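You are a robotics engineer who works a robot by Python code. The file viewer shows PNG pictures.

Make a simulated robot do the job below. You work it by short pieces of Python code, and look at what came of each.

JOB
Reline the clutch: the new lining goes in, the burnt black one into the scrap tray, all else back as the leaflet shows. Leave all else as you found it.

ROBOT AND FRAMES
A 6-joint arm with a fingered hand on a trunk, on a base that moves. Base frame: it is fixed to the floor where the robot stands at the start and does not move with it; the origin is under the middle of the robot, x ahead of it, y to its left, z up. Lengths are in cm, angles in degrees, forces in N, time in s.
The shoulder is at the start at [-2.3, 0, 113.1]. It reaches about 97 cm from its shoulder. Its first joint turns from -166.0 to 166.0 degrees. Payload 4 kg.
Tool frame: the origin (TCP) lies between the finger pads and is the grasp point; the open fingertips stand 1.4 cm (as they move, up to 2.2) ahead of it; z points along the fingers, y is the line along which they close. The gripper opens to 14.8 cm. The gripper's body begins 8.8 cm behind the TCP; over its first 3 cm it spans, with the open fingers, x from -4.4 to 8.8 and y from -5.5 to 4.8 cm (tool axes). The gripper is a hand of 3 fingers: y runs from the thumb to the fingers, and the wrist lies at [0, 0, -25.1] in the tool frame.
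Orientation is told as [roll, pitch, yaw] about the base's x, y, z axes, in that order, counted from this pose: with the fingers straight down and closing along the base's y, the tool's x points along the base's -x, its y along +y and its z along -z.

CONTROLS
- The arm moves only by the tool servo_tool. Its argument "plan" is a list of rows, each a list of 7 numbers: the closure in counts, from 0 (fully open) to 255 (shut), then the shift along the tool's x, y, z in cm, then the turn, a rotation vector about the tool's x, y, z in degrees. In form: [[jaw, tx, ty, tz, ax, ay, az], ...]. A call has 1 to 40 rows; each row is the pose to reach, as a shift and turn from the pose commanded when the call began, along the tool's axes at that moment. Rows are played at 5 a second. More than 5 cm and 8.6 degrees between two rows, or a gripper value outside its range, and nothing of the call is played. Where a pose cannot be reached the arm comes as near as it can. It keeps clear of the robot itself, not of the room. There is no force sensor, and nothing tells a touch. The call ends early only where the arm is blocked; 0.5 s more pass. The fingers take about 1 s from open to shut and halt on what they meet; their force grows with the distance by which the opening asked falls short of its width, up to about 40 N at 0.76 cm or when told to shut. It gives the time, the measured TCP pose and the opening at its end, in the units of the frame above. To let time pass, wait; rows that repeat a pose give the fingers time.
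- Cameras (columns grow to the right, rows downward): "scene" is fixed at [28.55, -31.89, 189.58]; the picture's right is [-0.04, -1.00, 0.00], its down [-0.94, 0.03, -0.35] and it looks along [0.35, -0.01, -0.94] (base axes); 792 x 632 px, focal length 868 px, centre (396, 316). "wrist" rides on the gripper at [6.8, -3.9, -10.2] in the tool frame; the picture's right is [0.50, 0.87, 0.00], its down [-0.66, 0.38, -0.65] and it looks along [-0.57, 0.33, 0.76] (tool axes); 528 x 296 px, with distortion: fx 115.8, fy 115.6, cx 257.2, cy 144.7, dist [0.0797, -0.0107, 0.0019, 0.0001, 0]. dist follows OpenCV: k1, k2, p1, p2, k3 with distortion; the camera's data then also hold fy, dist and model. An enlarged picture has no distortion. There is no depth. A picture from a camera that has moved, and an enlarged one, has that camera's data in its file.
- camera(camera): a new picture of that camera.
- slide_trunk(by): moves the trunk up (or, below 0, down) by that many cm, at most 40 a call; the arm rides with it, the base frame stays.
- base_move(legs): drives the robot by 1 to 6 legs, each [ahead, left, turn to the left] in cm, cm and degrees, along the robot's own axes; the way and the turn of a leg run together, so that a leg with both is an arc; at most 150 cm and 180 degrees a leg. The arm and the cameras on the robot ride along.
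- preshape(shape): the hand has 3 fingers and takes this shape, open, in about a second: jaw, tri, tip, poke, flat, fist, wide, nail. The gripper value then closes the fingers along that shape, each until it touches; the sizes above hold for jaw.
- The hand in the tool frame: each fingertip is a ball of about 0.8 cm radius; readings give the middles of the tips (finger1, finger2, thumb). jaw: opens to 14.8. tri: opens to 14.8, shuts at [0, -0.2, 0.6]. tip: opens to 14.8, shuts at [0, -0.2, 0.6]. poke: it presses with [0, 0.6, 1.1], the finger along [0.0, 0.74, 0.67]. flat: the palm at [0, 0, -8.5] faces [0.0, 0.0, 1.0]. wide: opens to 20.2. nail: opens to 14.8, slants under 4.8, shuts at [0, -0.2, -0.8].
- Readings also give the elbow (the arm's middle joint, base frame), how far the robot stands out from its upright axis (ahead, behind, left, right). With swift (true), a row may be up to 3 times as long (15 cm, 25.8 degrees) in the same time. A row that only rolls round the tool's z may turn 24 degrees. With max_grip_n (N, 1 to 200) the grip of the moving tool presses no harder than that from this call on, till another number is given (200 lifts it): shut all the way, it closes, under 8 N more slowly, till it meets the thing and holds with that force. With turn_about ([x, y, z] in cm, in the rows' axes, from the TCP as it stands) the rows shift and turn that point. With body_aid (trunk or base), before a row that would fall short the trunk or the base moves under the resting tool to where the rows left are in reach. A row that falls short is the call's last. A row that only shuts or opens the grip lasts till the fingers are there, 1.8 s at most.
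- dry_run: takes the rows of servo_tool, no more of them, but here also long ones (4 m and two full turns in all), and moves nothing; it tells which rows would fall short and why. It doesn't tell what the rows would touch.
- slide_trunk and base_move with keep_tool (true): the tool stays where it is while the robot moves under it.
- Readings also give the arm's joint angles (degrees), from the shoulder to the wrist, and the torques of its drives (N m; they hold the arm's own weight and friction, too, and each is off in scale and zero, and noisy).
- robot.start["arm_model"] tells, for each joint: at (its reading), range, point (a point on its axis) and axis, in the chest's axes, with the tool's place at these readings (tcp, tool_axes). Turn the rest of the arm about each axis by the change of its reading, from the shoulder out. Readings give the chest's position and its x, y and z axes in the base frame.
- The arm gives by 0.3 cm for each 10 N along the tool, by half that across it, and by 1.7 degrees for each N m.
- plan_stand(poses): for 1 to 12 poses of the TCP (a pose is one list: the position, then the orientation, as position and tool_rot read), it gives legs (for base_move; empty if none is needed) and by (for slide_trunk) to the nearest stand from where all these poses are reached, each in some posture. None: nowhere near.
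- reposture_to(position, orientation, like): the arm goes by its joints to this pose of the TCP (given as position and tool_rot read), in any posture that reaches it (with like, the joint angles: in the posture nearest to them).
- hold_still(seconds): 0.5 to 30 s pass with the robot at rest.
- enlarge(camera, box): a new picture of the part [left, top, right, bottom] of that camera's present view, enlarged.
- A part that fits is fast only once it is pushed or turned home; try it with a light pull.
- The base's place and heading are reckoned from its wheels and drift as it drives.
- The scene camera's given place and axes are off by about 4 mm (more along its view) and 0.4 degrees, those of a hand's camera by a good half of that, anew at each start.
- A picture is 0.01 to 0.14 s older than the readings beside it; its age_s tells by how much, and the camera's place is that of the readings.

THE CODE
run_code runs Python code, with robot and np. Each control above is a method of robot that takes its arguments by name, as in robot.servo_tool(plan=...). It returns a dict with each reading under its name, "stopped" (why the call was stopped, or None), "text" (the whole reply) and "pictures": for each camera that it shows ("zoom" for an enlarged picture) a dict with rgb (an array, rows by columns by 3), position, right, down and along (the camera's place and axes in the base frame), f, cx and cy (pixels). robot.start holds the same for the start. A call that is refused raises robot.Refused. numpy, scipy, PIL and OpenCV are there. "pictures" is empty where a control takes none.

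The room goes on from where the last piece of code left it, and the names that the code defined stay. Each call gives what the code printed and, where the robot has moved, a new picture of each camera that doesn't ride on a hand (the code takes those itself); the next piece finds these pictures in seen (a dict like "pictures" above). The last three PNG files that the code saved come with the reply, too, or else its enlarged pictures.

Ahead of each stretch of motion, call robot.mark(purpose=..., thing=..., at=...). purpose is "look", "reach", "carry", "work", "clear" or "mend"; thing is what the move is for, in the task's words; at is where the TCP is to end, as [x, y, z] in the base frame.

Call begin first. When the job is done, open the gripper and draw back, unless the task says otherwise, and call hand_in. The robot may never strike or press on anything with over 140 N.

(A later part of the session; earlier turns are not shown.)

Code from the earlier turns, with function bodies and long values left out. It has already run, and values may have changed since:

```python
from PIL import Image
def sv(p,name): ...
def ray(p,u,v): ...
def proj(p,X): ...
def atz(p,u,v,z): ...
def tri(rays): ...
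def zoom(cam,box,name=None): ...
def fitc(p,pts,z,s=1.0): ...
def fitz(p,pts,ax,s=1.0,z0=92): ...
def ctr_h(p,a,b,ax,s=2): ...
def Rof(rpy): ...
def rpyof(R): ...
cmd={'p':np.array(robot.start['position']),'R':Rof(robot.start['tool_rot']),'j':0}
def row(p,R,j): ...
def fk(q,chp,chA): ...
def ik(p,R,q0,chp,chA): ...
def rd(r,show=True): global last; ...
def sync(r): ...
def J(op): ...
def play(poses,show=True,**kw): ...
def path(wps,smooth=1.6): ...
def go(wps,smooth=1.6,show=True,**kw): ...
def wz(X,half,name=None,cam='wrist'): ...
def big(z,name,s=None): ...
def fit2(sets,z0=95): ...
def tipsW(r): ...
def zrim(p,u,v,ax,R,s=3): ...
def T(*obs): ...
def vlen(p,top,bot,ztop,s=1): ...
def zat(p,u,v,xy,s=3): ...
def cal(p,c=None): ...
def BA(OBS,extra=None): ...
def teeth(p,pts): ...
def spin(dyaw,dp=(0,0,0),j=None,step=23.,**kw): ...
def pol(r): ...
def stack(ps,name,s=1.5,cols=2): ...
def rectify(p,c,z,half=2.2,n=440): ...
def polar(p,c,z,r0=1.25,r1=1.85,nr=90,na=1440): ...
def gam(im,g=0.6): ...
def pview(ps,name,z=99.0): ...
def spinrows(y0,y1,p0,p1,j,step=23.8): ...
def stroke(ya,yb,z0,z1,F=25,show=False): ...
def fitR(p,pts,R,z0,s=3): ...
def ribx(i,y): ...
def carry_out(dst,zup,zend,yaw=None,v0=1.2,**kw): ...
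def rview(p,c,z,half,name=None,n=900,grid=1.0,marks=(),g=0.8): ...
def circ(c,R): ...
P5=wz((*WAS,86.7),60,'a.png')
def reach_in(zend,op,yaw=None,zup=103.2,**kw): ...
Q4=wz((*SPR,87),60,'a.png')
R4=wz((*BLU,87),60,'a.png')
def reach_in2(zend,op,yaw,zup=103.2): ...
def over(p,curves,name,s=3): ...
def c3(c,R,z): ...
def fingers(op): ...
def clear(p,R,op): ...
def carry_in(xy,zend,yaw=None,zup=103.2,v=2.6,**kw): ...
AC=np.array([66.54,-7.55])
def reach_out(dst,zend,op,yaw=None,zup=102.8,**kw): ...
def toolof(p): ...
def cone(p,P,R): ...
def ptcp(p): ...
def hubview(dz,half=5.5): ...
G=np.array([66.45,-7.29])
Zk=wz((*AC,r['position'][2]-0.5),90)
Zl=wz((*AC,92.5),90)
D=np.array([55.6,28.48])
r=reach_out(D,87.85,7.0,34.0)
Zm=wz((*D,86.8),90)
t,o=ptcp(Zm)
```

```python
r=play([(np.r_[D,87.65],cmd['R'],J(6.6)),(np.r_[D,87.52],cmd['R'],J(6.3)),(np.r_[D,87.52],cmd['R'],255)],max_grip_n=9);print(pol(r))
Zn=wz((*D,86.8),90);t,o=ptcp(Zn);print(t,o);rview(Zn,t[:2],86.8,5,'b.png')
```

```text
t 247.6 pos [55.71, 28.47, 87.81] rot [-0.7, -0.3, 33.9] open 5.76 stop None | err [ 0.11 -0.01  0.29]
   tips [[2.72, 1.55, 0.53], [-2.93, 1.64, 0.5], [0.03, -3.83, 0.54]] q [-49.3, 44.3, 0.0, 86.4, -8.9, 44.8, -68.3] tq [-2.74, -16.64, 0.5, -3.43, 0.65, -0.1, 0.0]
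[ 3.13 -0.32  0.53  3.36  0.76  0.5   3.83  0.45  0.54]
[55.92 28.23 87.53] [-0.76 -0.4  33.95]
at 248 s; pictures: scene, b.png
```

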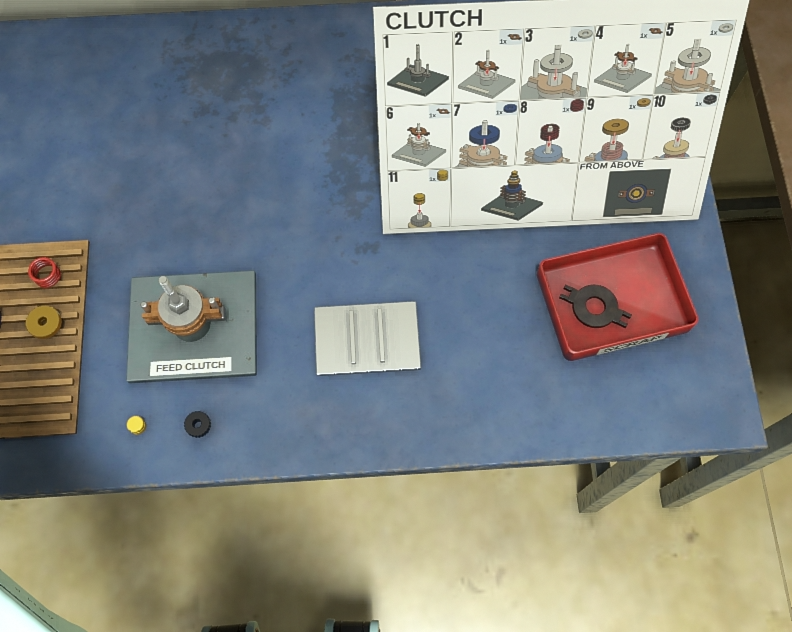

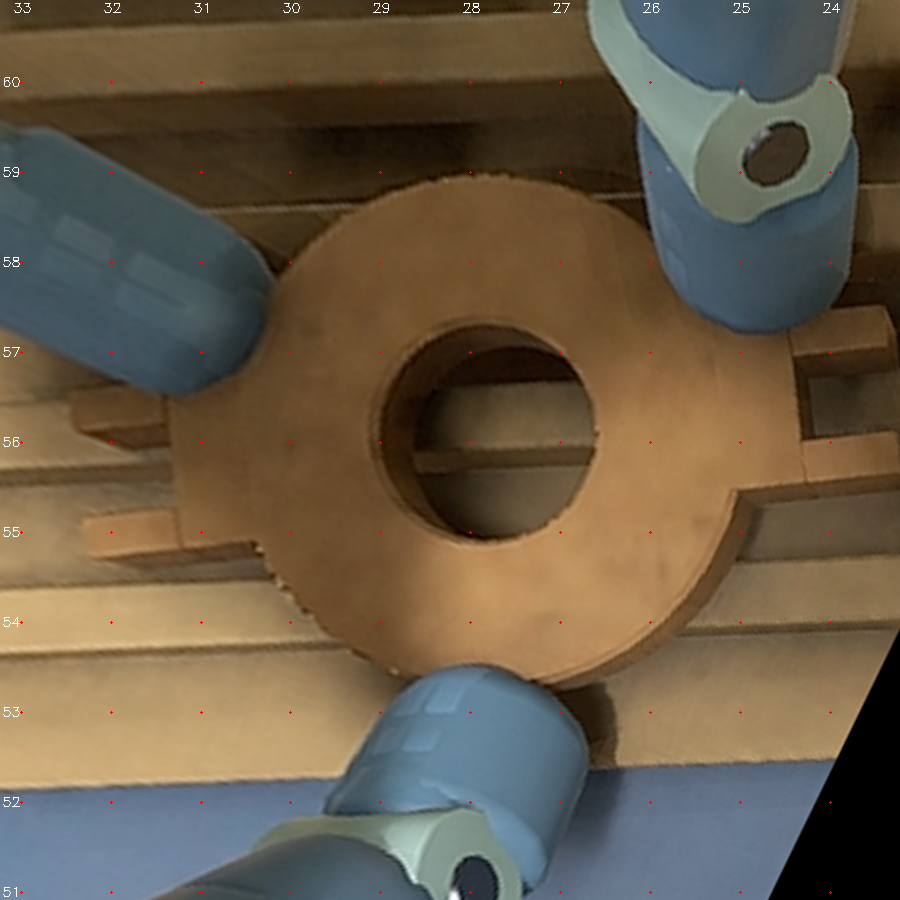

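```python
robot.mark(purpose="carry", thing="top lining", at=[66.3,-7.1,93.9])
r=go([((*D,88.6),None,None,0.7),((*D,90.5),None,None,1.5)]);print(pol(r))
Zo=wz((*D,89.8),90);t,o=ptcp(Zo);print(t,o);rview(Zo,t[:2],t[2]-0.73,5.5,'b.png');big(Zo,'a.png')
```

```text
t 249.1 pos [55.48, 28.5, 90.37] rot [-0.1, 0.0, 33.9] open 4.31 stop None | err [-0.12  0.02 -0.13]
   tips [[1.69, 0.88, 0.22], [-1.67, 0.85, 0.25], [0.06, -2.69, 0.32]] q [-49.4, 41.5, 0.0, 86.6, -7.6, 47.4, -69.4] tq [-1.75, -20.53, 0.36, -6.13, 0.07, 0.15, -0.07]
[ 1.91 -2.49  0.22  1.87  3.02  0.25  2.69  1.28  0.32]
[55.64 28.5  90.29] [ 0.04 -0.18 33.94]
at 250 s; pictures: scene, b.png, a.png
```

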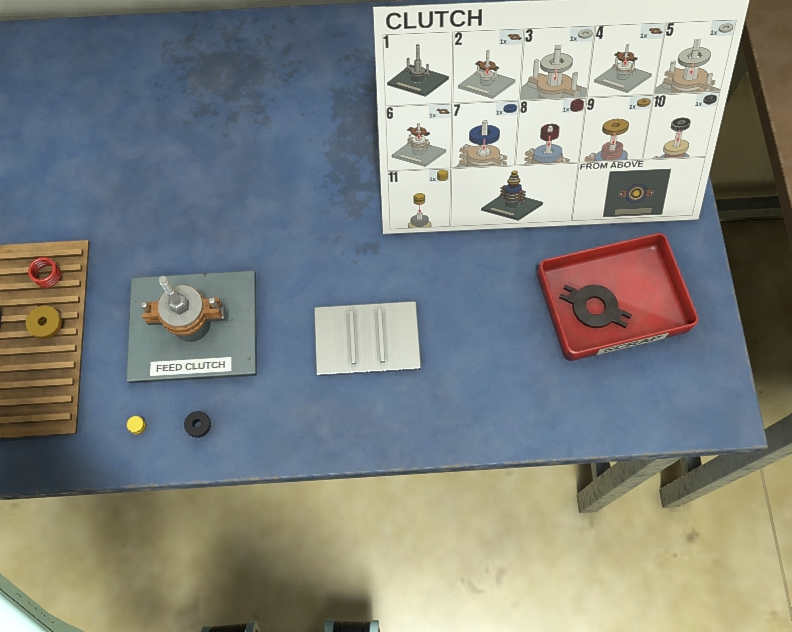

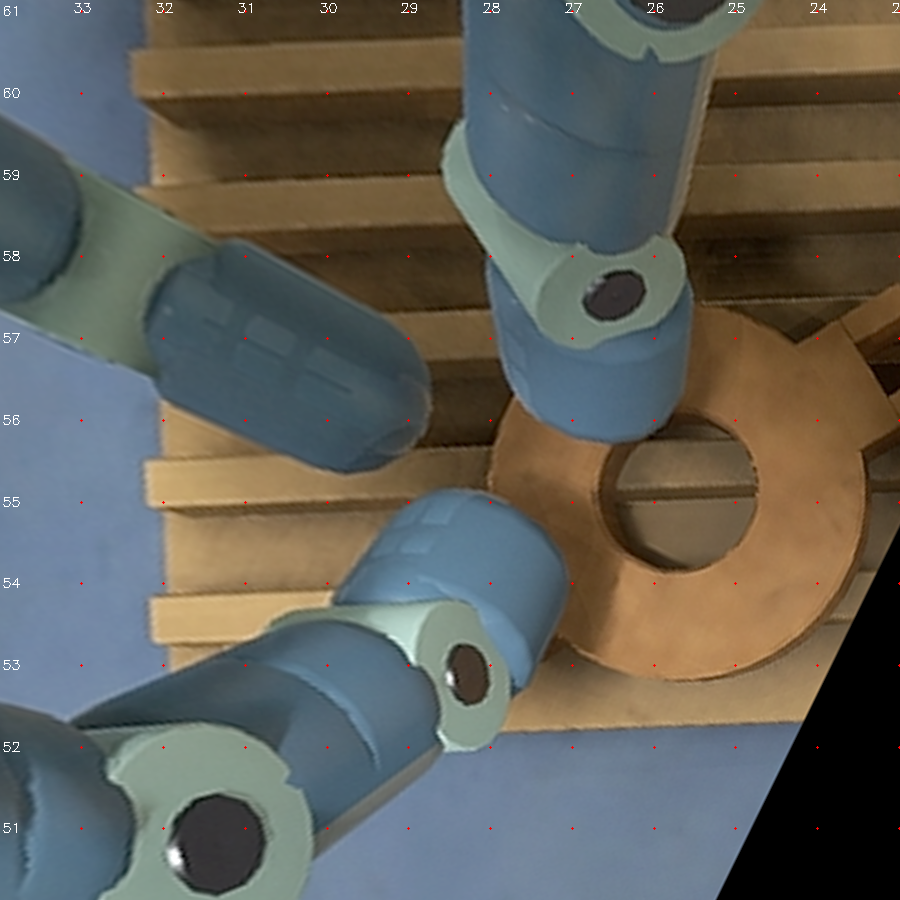

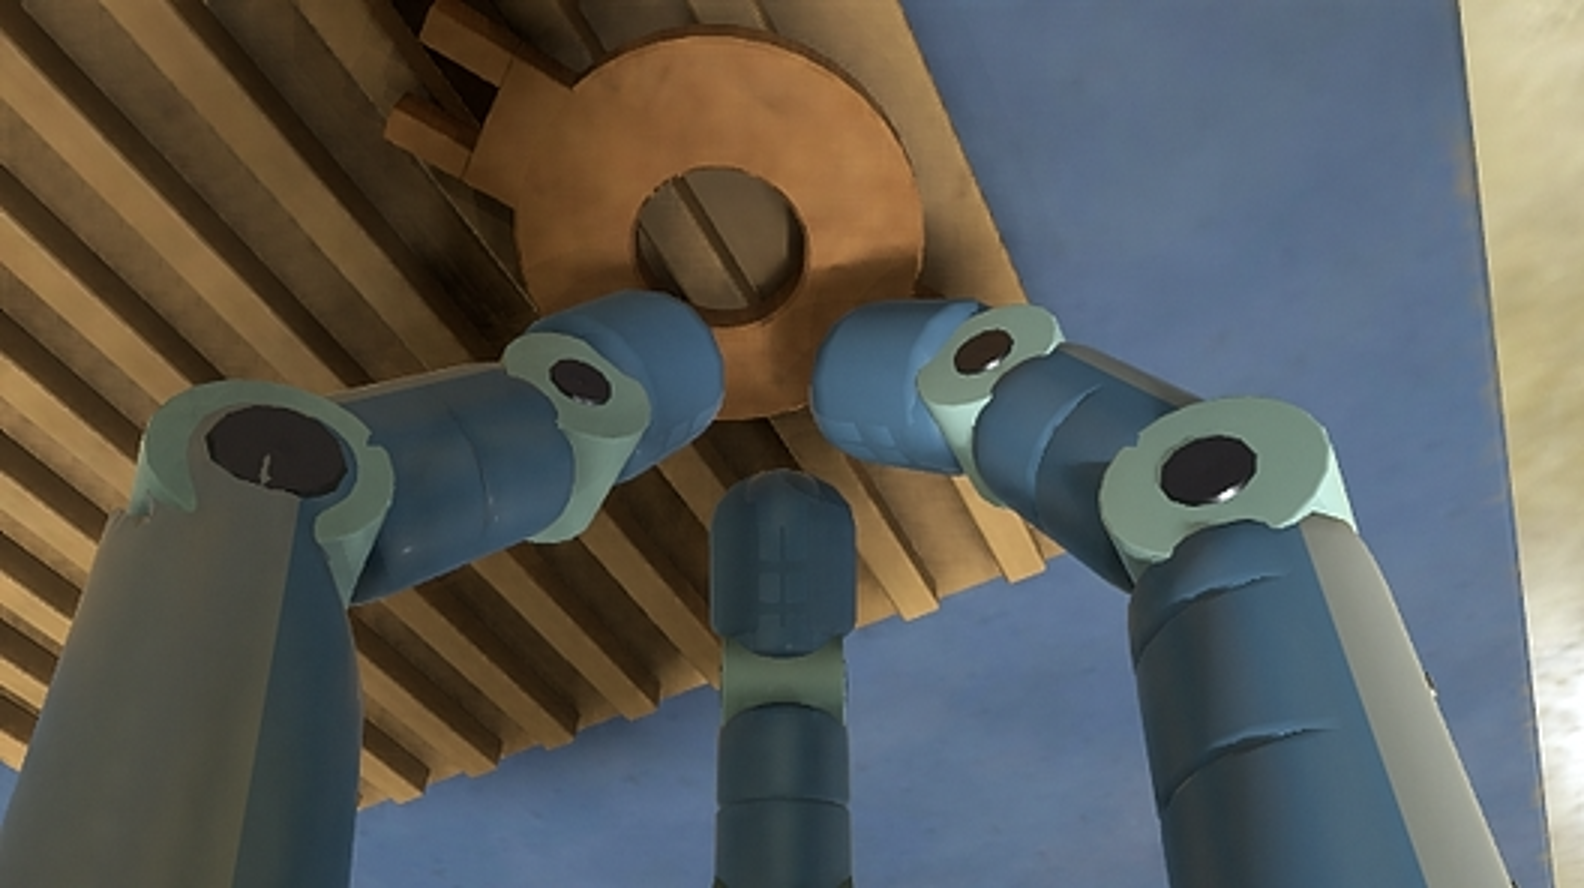

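```python
Zp=wz((56.5,27.2,86.8),100);t,o=ptcp(Zp);print(t,o)
rview(Zp,(56.5,27.2),86.8,5.5,'a.png');rview(Zp,(56.5,27.2),86.1,7,'b.png')
print([round(float(ribx(i,27.5)),2) for i in range(4)],[round(float(ribx(1,y)),2) for y in (23,31)])
```

```text
[55.64 28.5  90.29] [ 0.04 -0.18 33.94]
[54.27, 56.47, 58.67, 60.87] [56.62, 56.35]
at 250 s; pictures: a.png, b.png
```

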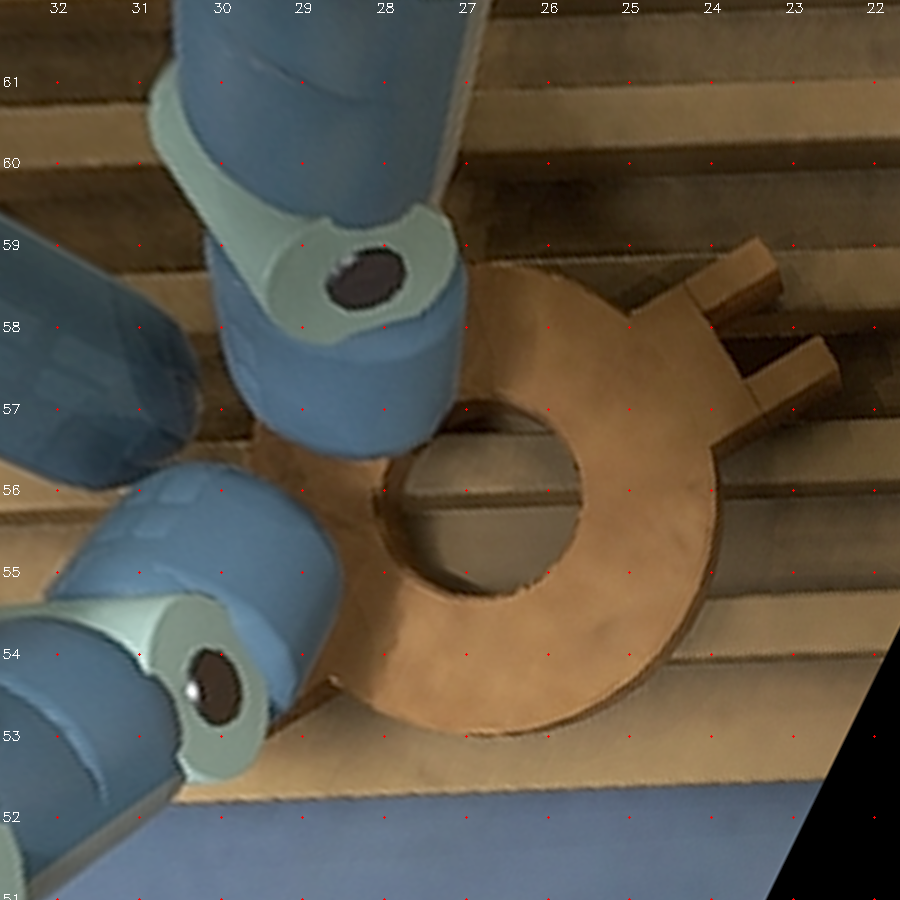

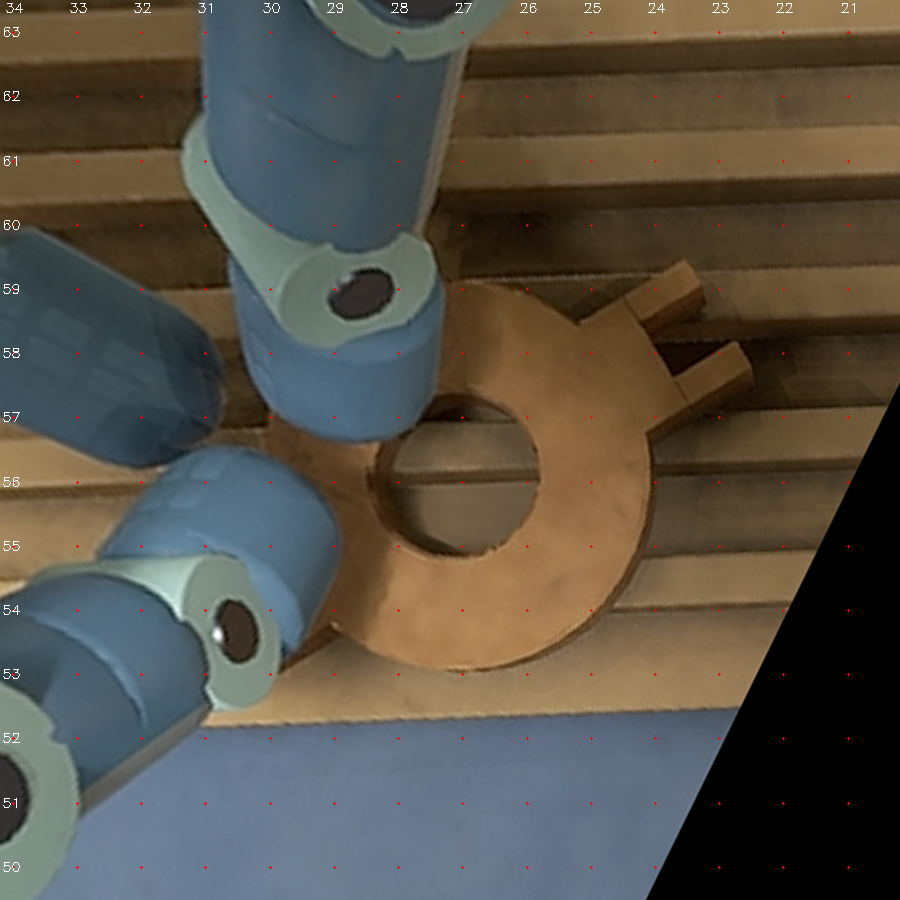

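```python
D=np.array([55.84,26.92])
robot.mark(purpose="mend", thing="top lining", at=[*D,87.5])
p=cmd['p'].copy();cmd['j']=J(2.5)
r=go([((*D,89.6),63.3,J(7.0),1.0),((*D,87.9),None,None,1.0)]);print(pol(r))
Zq=wz((*D,86.8),90);t,o=ptcp(Zq);print(t,o);rview(Zq,t[:2],86.8,5.5,'b.png')
```

```text
t 252.2 pos [56.01, 26.87, 87.87] rot [0.2, -0.1, 63.3] open 6.97 stop None | err [ 0.17 -0.05 -0.03]
   tips [[3.73, 2.1, 0.62], [-3.66, 2.15, 0.63], [-0.01, -4.26, 0.63]] q [-47.8, 42.7, 0.0, 89.1, -7.7, 43.5, -99.9] tq [-1.65, -20.3, 0.08, -5.05, 0.08, 0.02, -0.09]
[ 4.28 -0.62  0.62  4.24 -0.43  0.63  4.26 -0.13  0.63]
[56.   26.77 87.82] [ 0.06 -0.02 63.31]
at 252 s; pictures: scene, b.png
```

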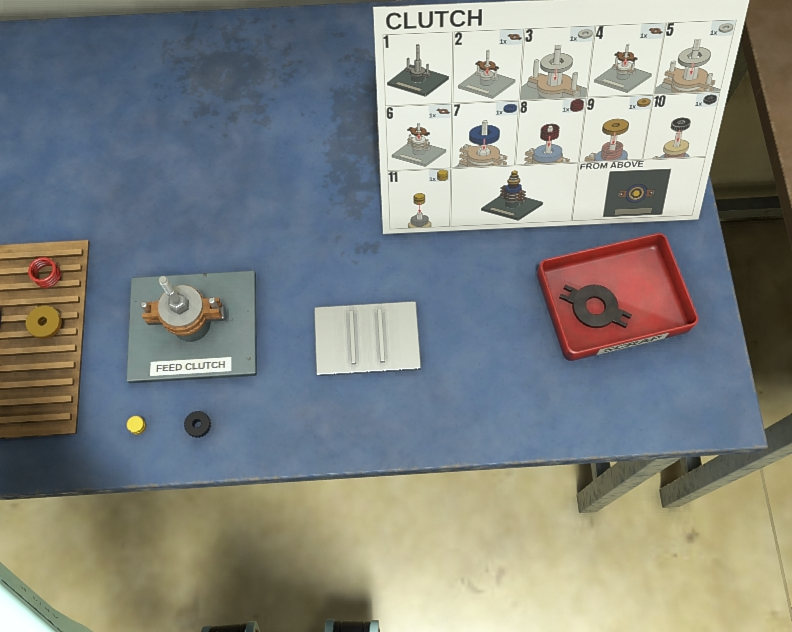

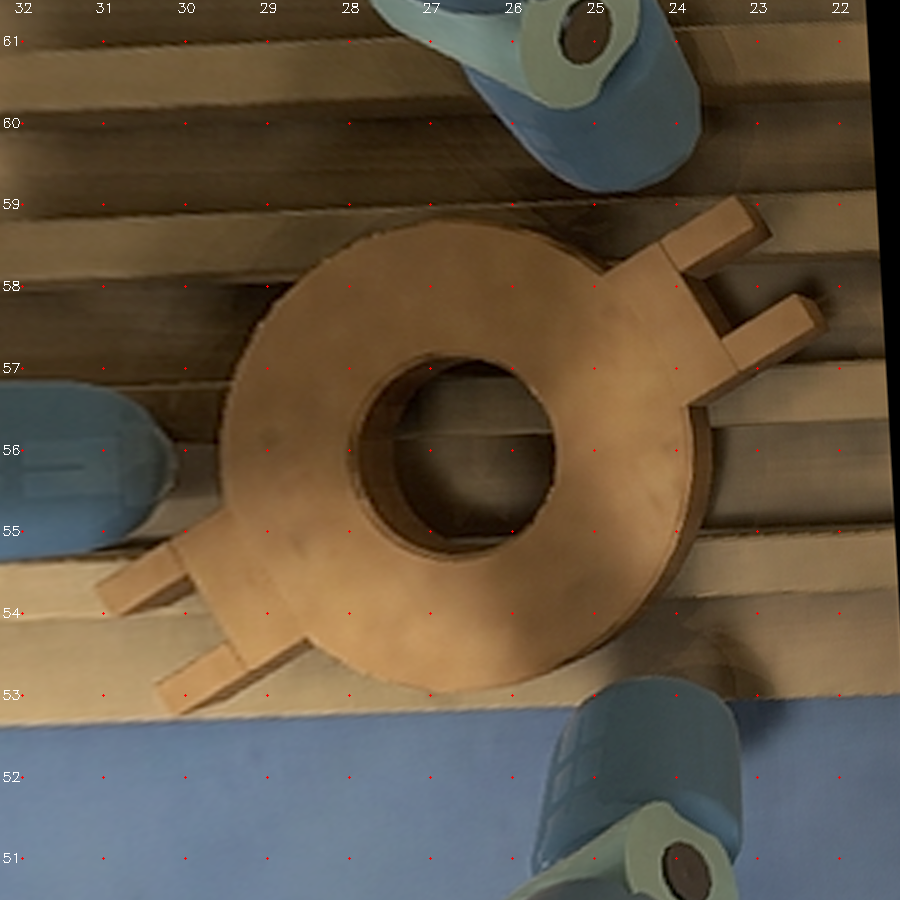

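```python
D2=np.array([55.74,26.86]);D1=np.array([55.78,26.86]);j=J(5.65)
P=[(np.r_[D1,87.88],Rof([0,0,63.0]),J(6.2)),(np.r_[D1,87.88],Rof([0,0,62.5]),j)]
for y in (57,49,41,35,32): P.append((np.r_[D2,87.88],Rof([0,0,y]),j))
P+=[(np.r_[D2,87.65],Rof([0,0,31.8]),j),(np.r_[D2,87.48],Rof([0,0,31.8]),j),(np.r_[D2,87.48],Rof([0,0,31.8]),255)]
r=play(P,max_grip_n=9);cmd['yaw']=31.8;print(pol(r))
Zr=wz((*D2,86.8),90);t,o=ptcp(Zr);print(t,o);rview(Zr,t[:2],86.8,5,'b.png');big(Zr,'a.png')
```

```text
t 254.8 pos [55.77, 26.81, 87.48] rot [0.0, -0.1, 32.0] open 5.59 stop None | err [ 0.03 -0.05  0.  ]
   tips [[2.93, 1.71, 0.54], [-3.01, 1.73, 0.55], [0.01, -3.55, 0.55]] q [-47.9, 43.0, 0.0, 89.6, -8.0, 42.8, -68.2] tq [-1.47, -20.03, -0.24, -4.87, 0.0, 0.13, 0.02]
[3.39 0.27 0.54 3.47 0.11 0.55 3.55 0.16 0.55]
[55.84 26.75 87.36] [ 0.04 -0.22 31.96]
at 255 s; pictures: scene, b.png, a.png
```

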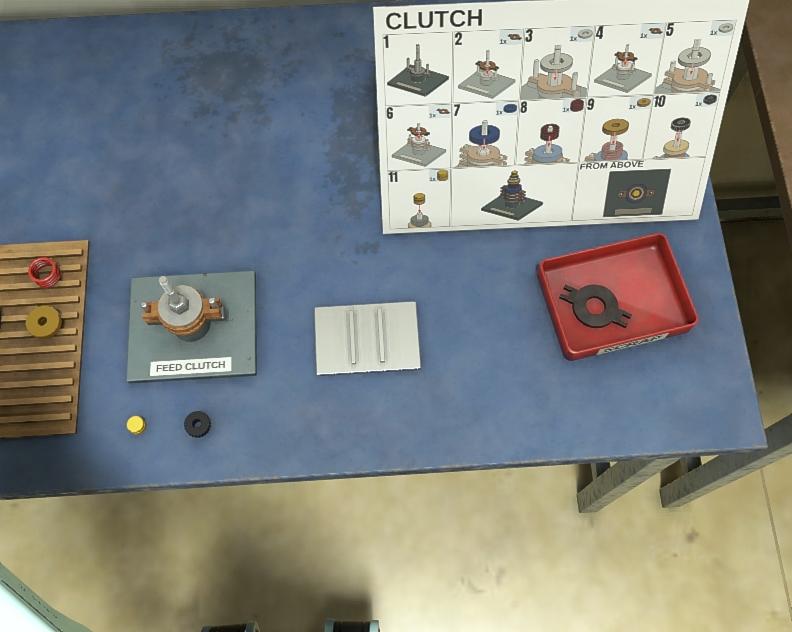

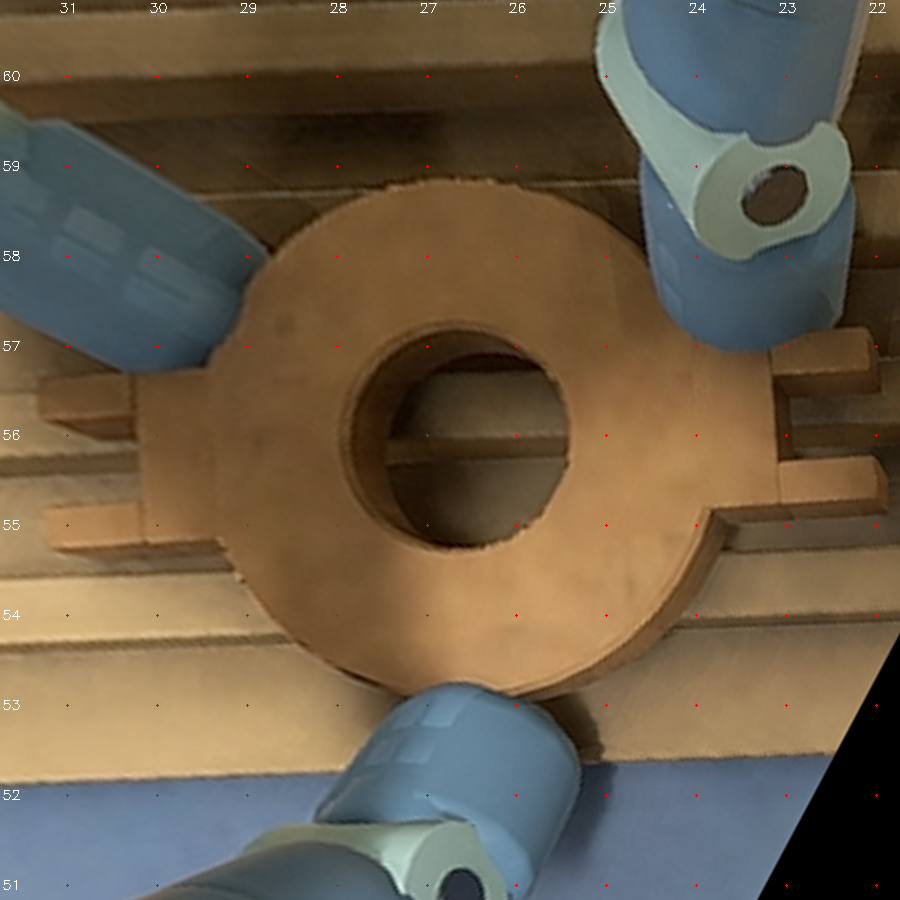

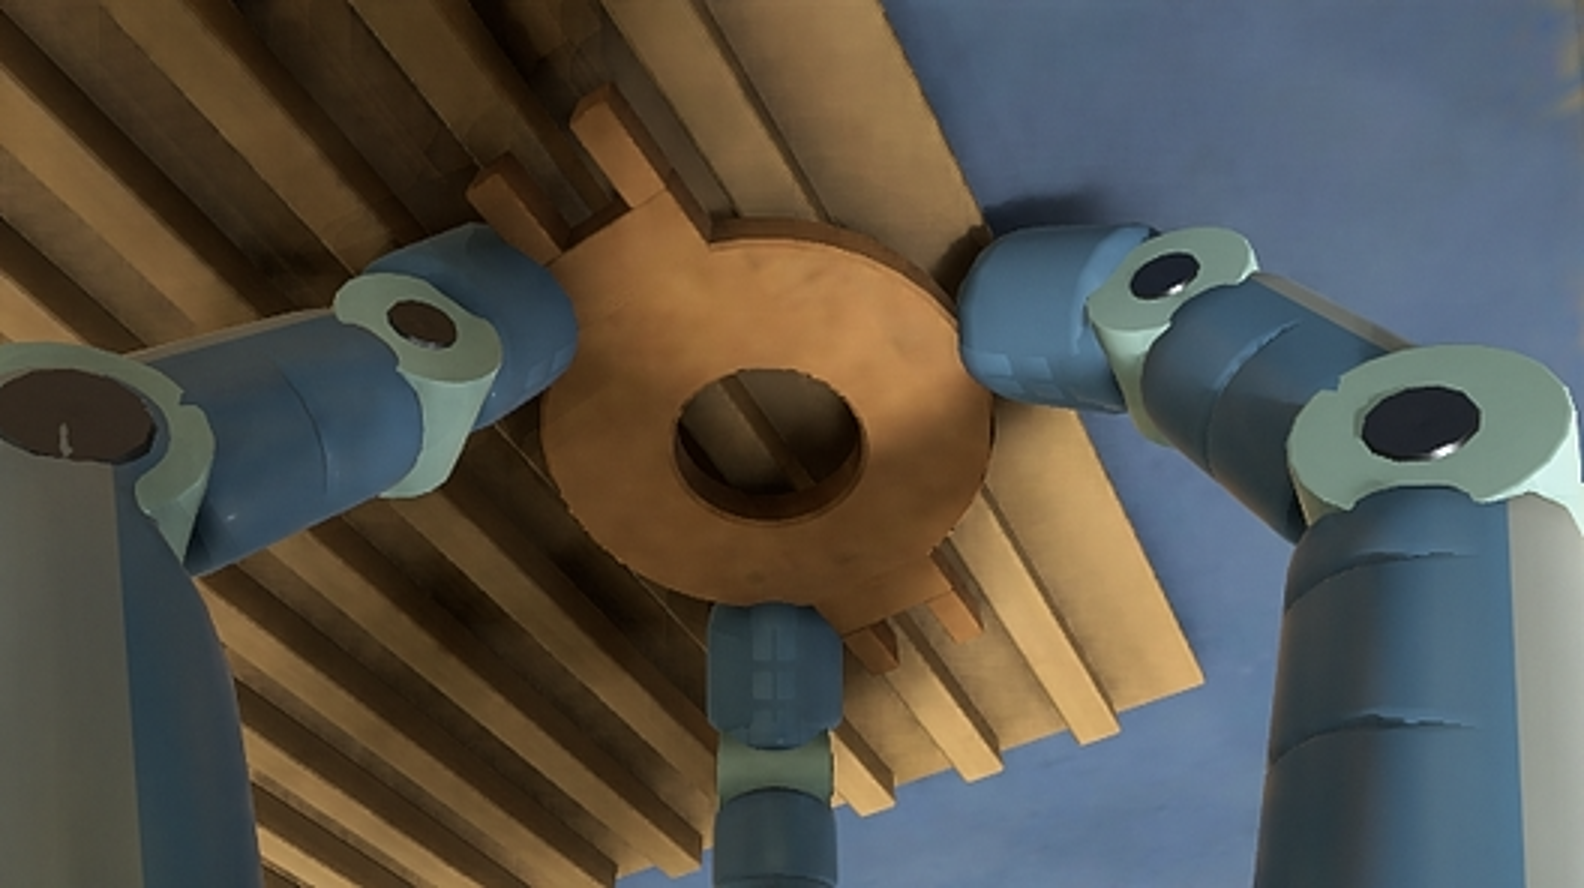

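```python
G=np.array([66.41,-7.35])
robot.mark(purpose="carry", thing="top lining", at=[*G,93.85])
r=carry_in(G,95.85,30.5);print(pol(r))
Zs=hubview(0.56)
```

```text
t 258.9 pos [66.25, -7.36, 95.89] rot [-0.2, 0.1, 30.6] open 5.57 stop None | err [-0.16 -0.01  0.04]
   tips [[2.93, 1.71, 0.54], [-3.01, 1.73, 0.55], [0.03, -3.51, 0.67]] q [-9.2, 23.6, 0.0, 105.4, -1.9, 43.8, -109.9] tq [-0.23, -17.44, 0.45, -5.38, 0.01, 0.06, 0.01]
[3.39 0.27 0.54 3.47 0.11 0.55 3.51 0.49 0.67]
ptcp [66.41 -7.43 95.72] [-0.09 -0.09 30.61]
at 259 s; pictures: scene, b.png, c.png
```

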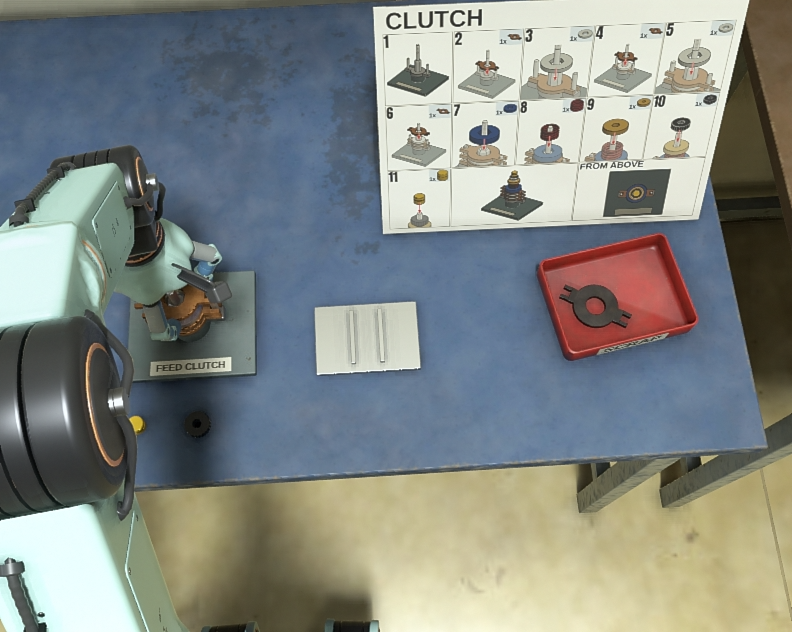

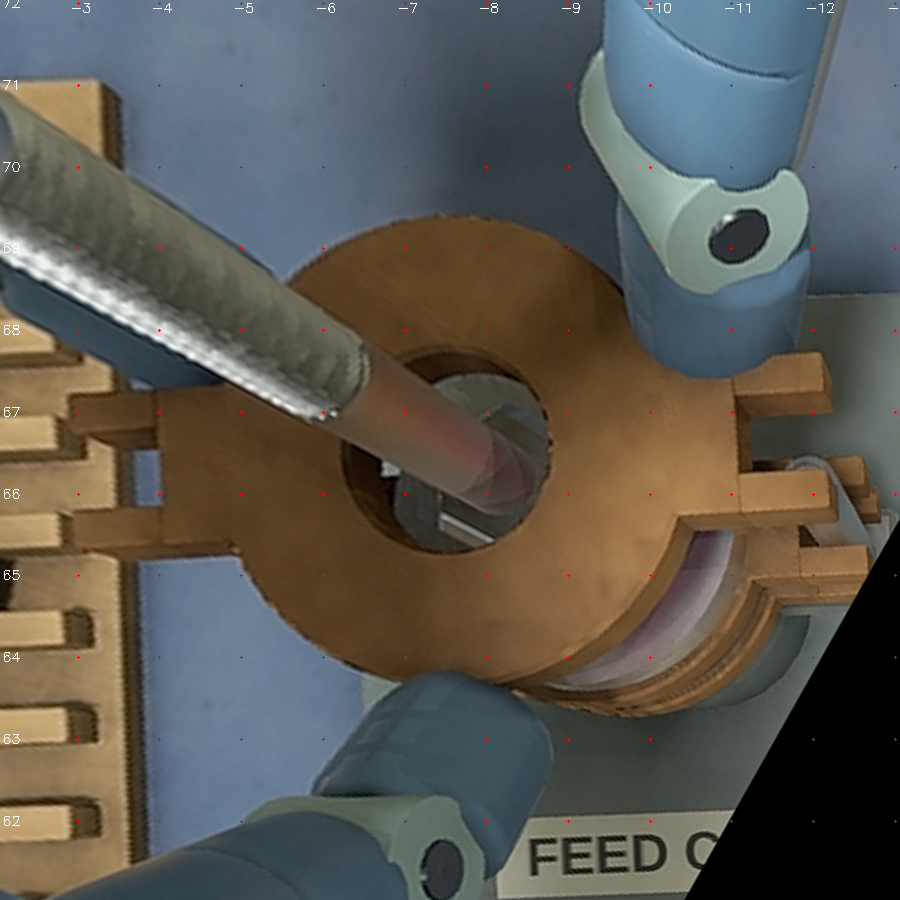

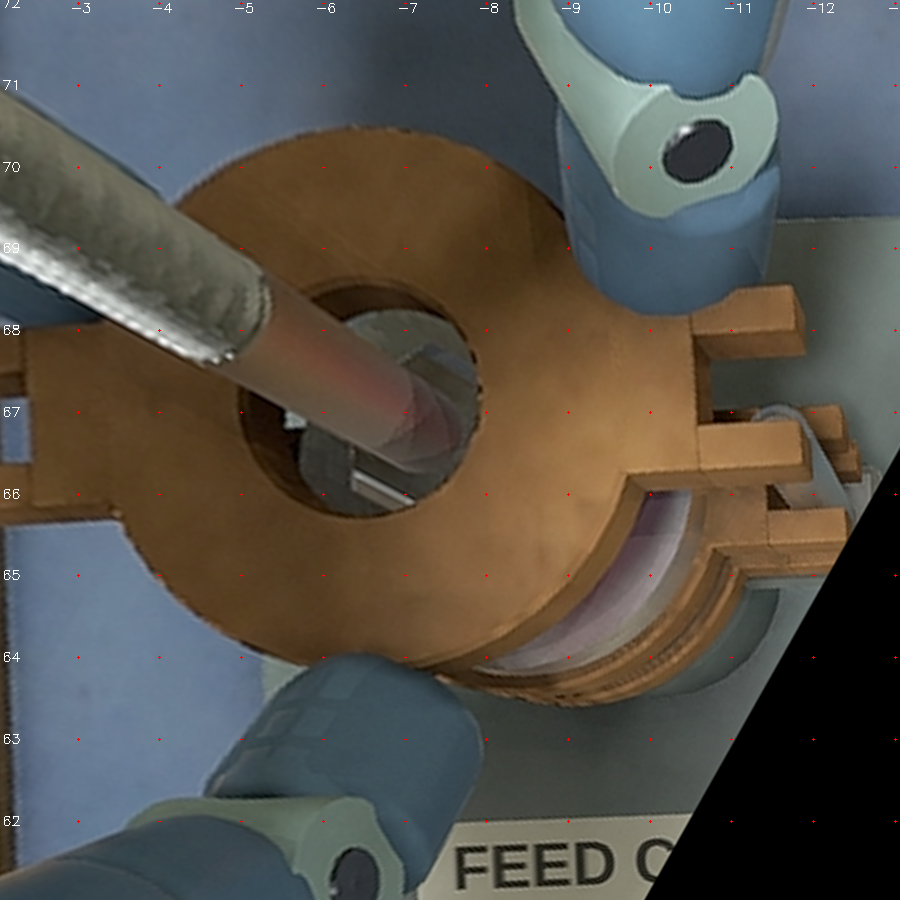

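```python
G=np.array([66.43,-7.37])
r=go([((*G,95.45),29.6,None,0.45),((*G,93.9),None,None,0.55)]);print(pol(r))
Zt=wz((*AC,93.2),90);over(Zt,[c3(AC,2.9,93.2)],'a.png');print(ptcp(Zt))
ims=[rview(p,c,z,4,None,n=600) for p,c,z in[(R4,(67.55,19.4),87.3),(R4,(67.55,19.4),86.1),(Q4,(73.54,11.5),88.3),(P5,(66.92,11.0),87.4)]]
Image.fromarray(np.vstack([np.hstack(ims[:2]),np.hstack(ims[2:])])).save('b.png')
for y in (19.3,11.3): print([round(float(ribx(i,y)),2) for i in range(4,11)])
```

```text
t 260.5 pos [66.35, -7.28, 93.85] rot [-0.1, 0.0, 29.6] open 5.57 stop None | err [-0.08  0.09 -0.05]
   tips [[2.93, 1.71, 0.54], [-3.01, 1.73, 0.55], [0.03, -3.51, 0.67]] q [-9.2, 25.7, 0.0, 105.9, -2.0, 41.1, -108.9] tq [0.64, -18.07, -0.02, -4.81, 0.07, 0.01, -0.04]
[3.39 0.27 0.54 3.47 0.11 0.55 3.51 0.49 0.67]
(array([66.53, -7.52, 93.63]), array([-0.11, -0.08, 29.64]))
[63.35, 65.55, 67.75, 69.95, 72.15, 74.35, 76.55]
[63.62, 65.82, 68.02, 70.22, 72.42, 74.62, 76.82]
at 261 s; pictures: scene, a.png, b.png
```

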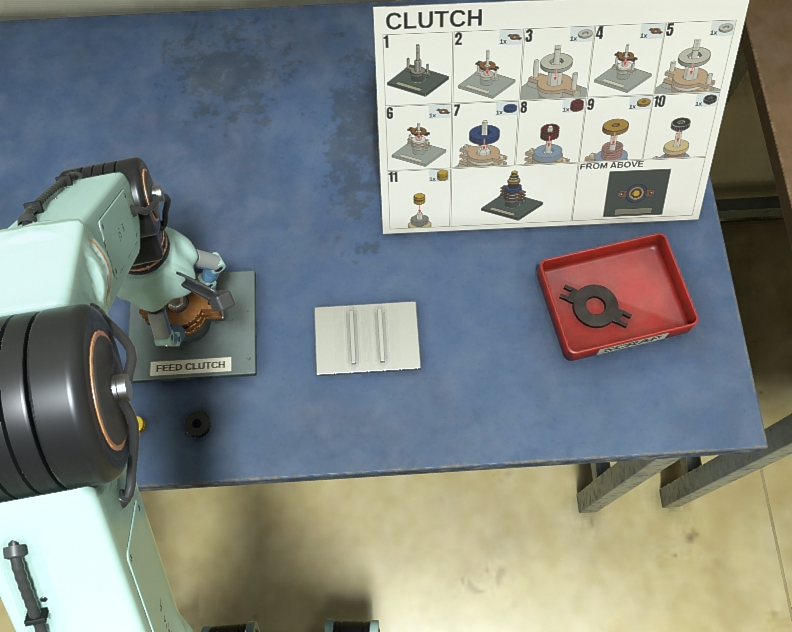

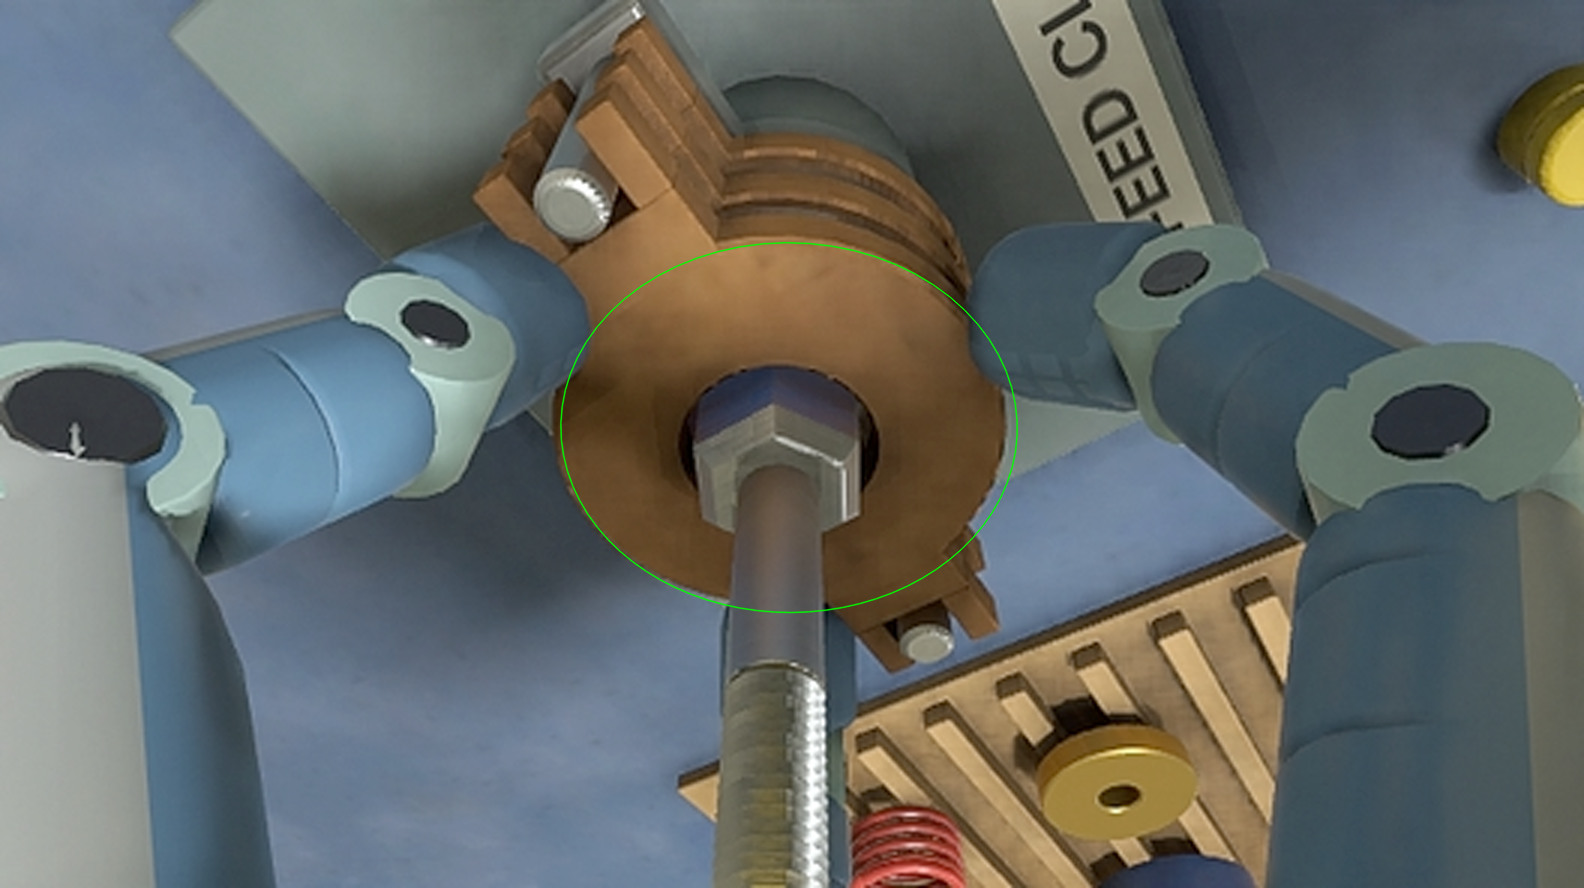

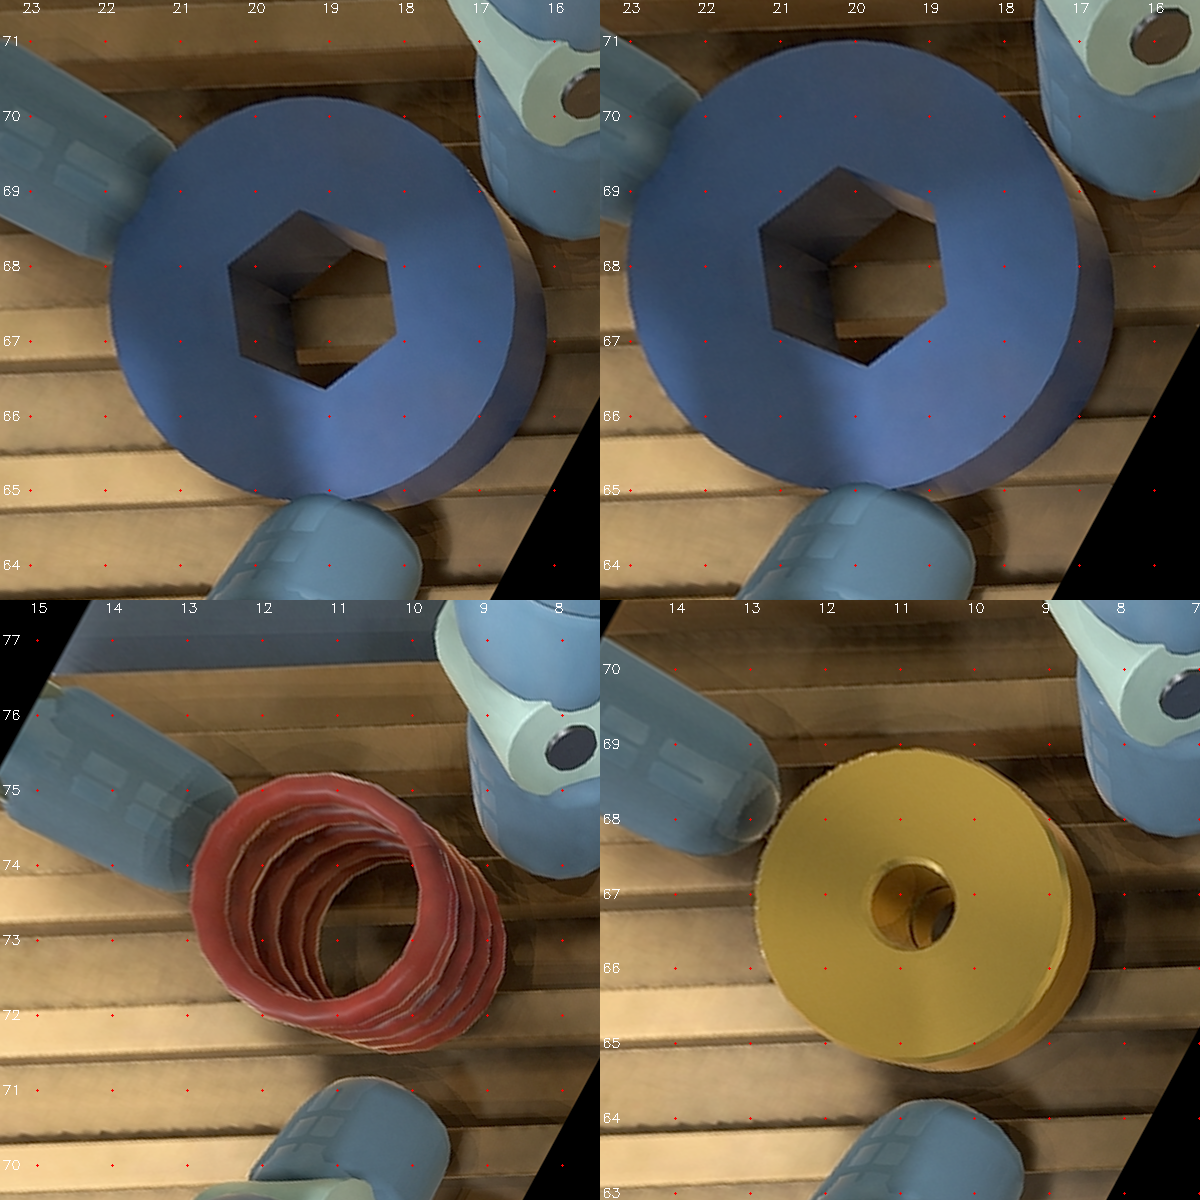

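```python
robot.mark(purpose="clear", thing="top lining", at=[*G,103])
r=play([(cmd['p'],cmd['R'],J(6.7))],show=False)
Zu=wz((*AC,93.2),90);over(Zu,[c3(AC,2.9,93.2)],'a.png');print(ptcp(Zu))
D=np.array([67.43,19.33])
robot.mark(purpose="reach", thing="blue plate", at=[*D,87.9])
r=reach_out(D,87.95,6.6,37.5);print(pol(r))
Zv=wz((*D,87.3),85);t,o=ptcp(Zv);print(t,o);rview(Zv,t[:2],87.3,4,'b.png')
```

```text
(array([66.52, -7.52, 93.64]), array([-0.11, -0.07, 29.64]))
t 265.1 pos [67.53, 19.24, 87.98] rot [0.1, 0.0, 37.3] open 6.71 stop None | err [ 0.1  -0.09  0.03]
   tips [[3.46, 1.93, 0.58], [-3.57, 2.06, 0.55], [0.08, -4.11, 0.66]] q [-34.7, 46.4, 0.0, 79.0, -5.3, 48.9, -89.1] tq [-1.59, -21.14, 0.41, -5.79, 0.1, -0.03, -0.01]
[ 3.96 -0.85  0.58  4.12  0.01  0.55  4.11  1.12  0.66]
[67.53 19.18 87.66] [ 0.23  0.02 37.22]
at 265 s; pictures: scene, a.png, b.png
```

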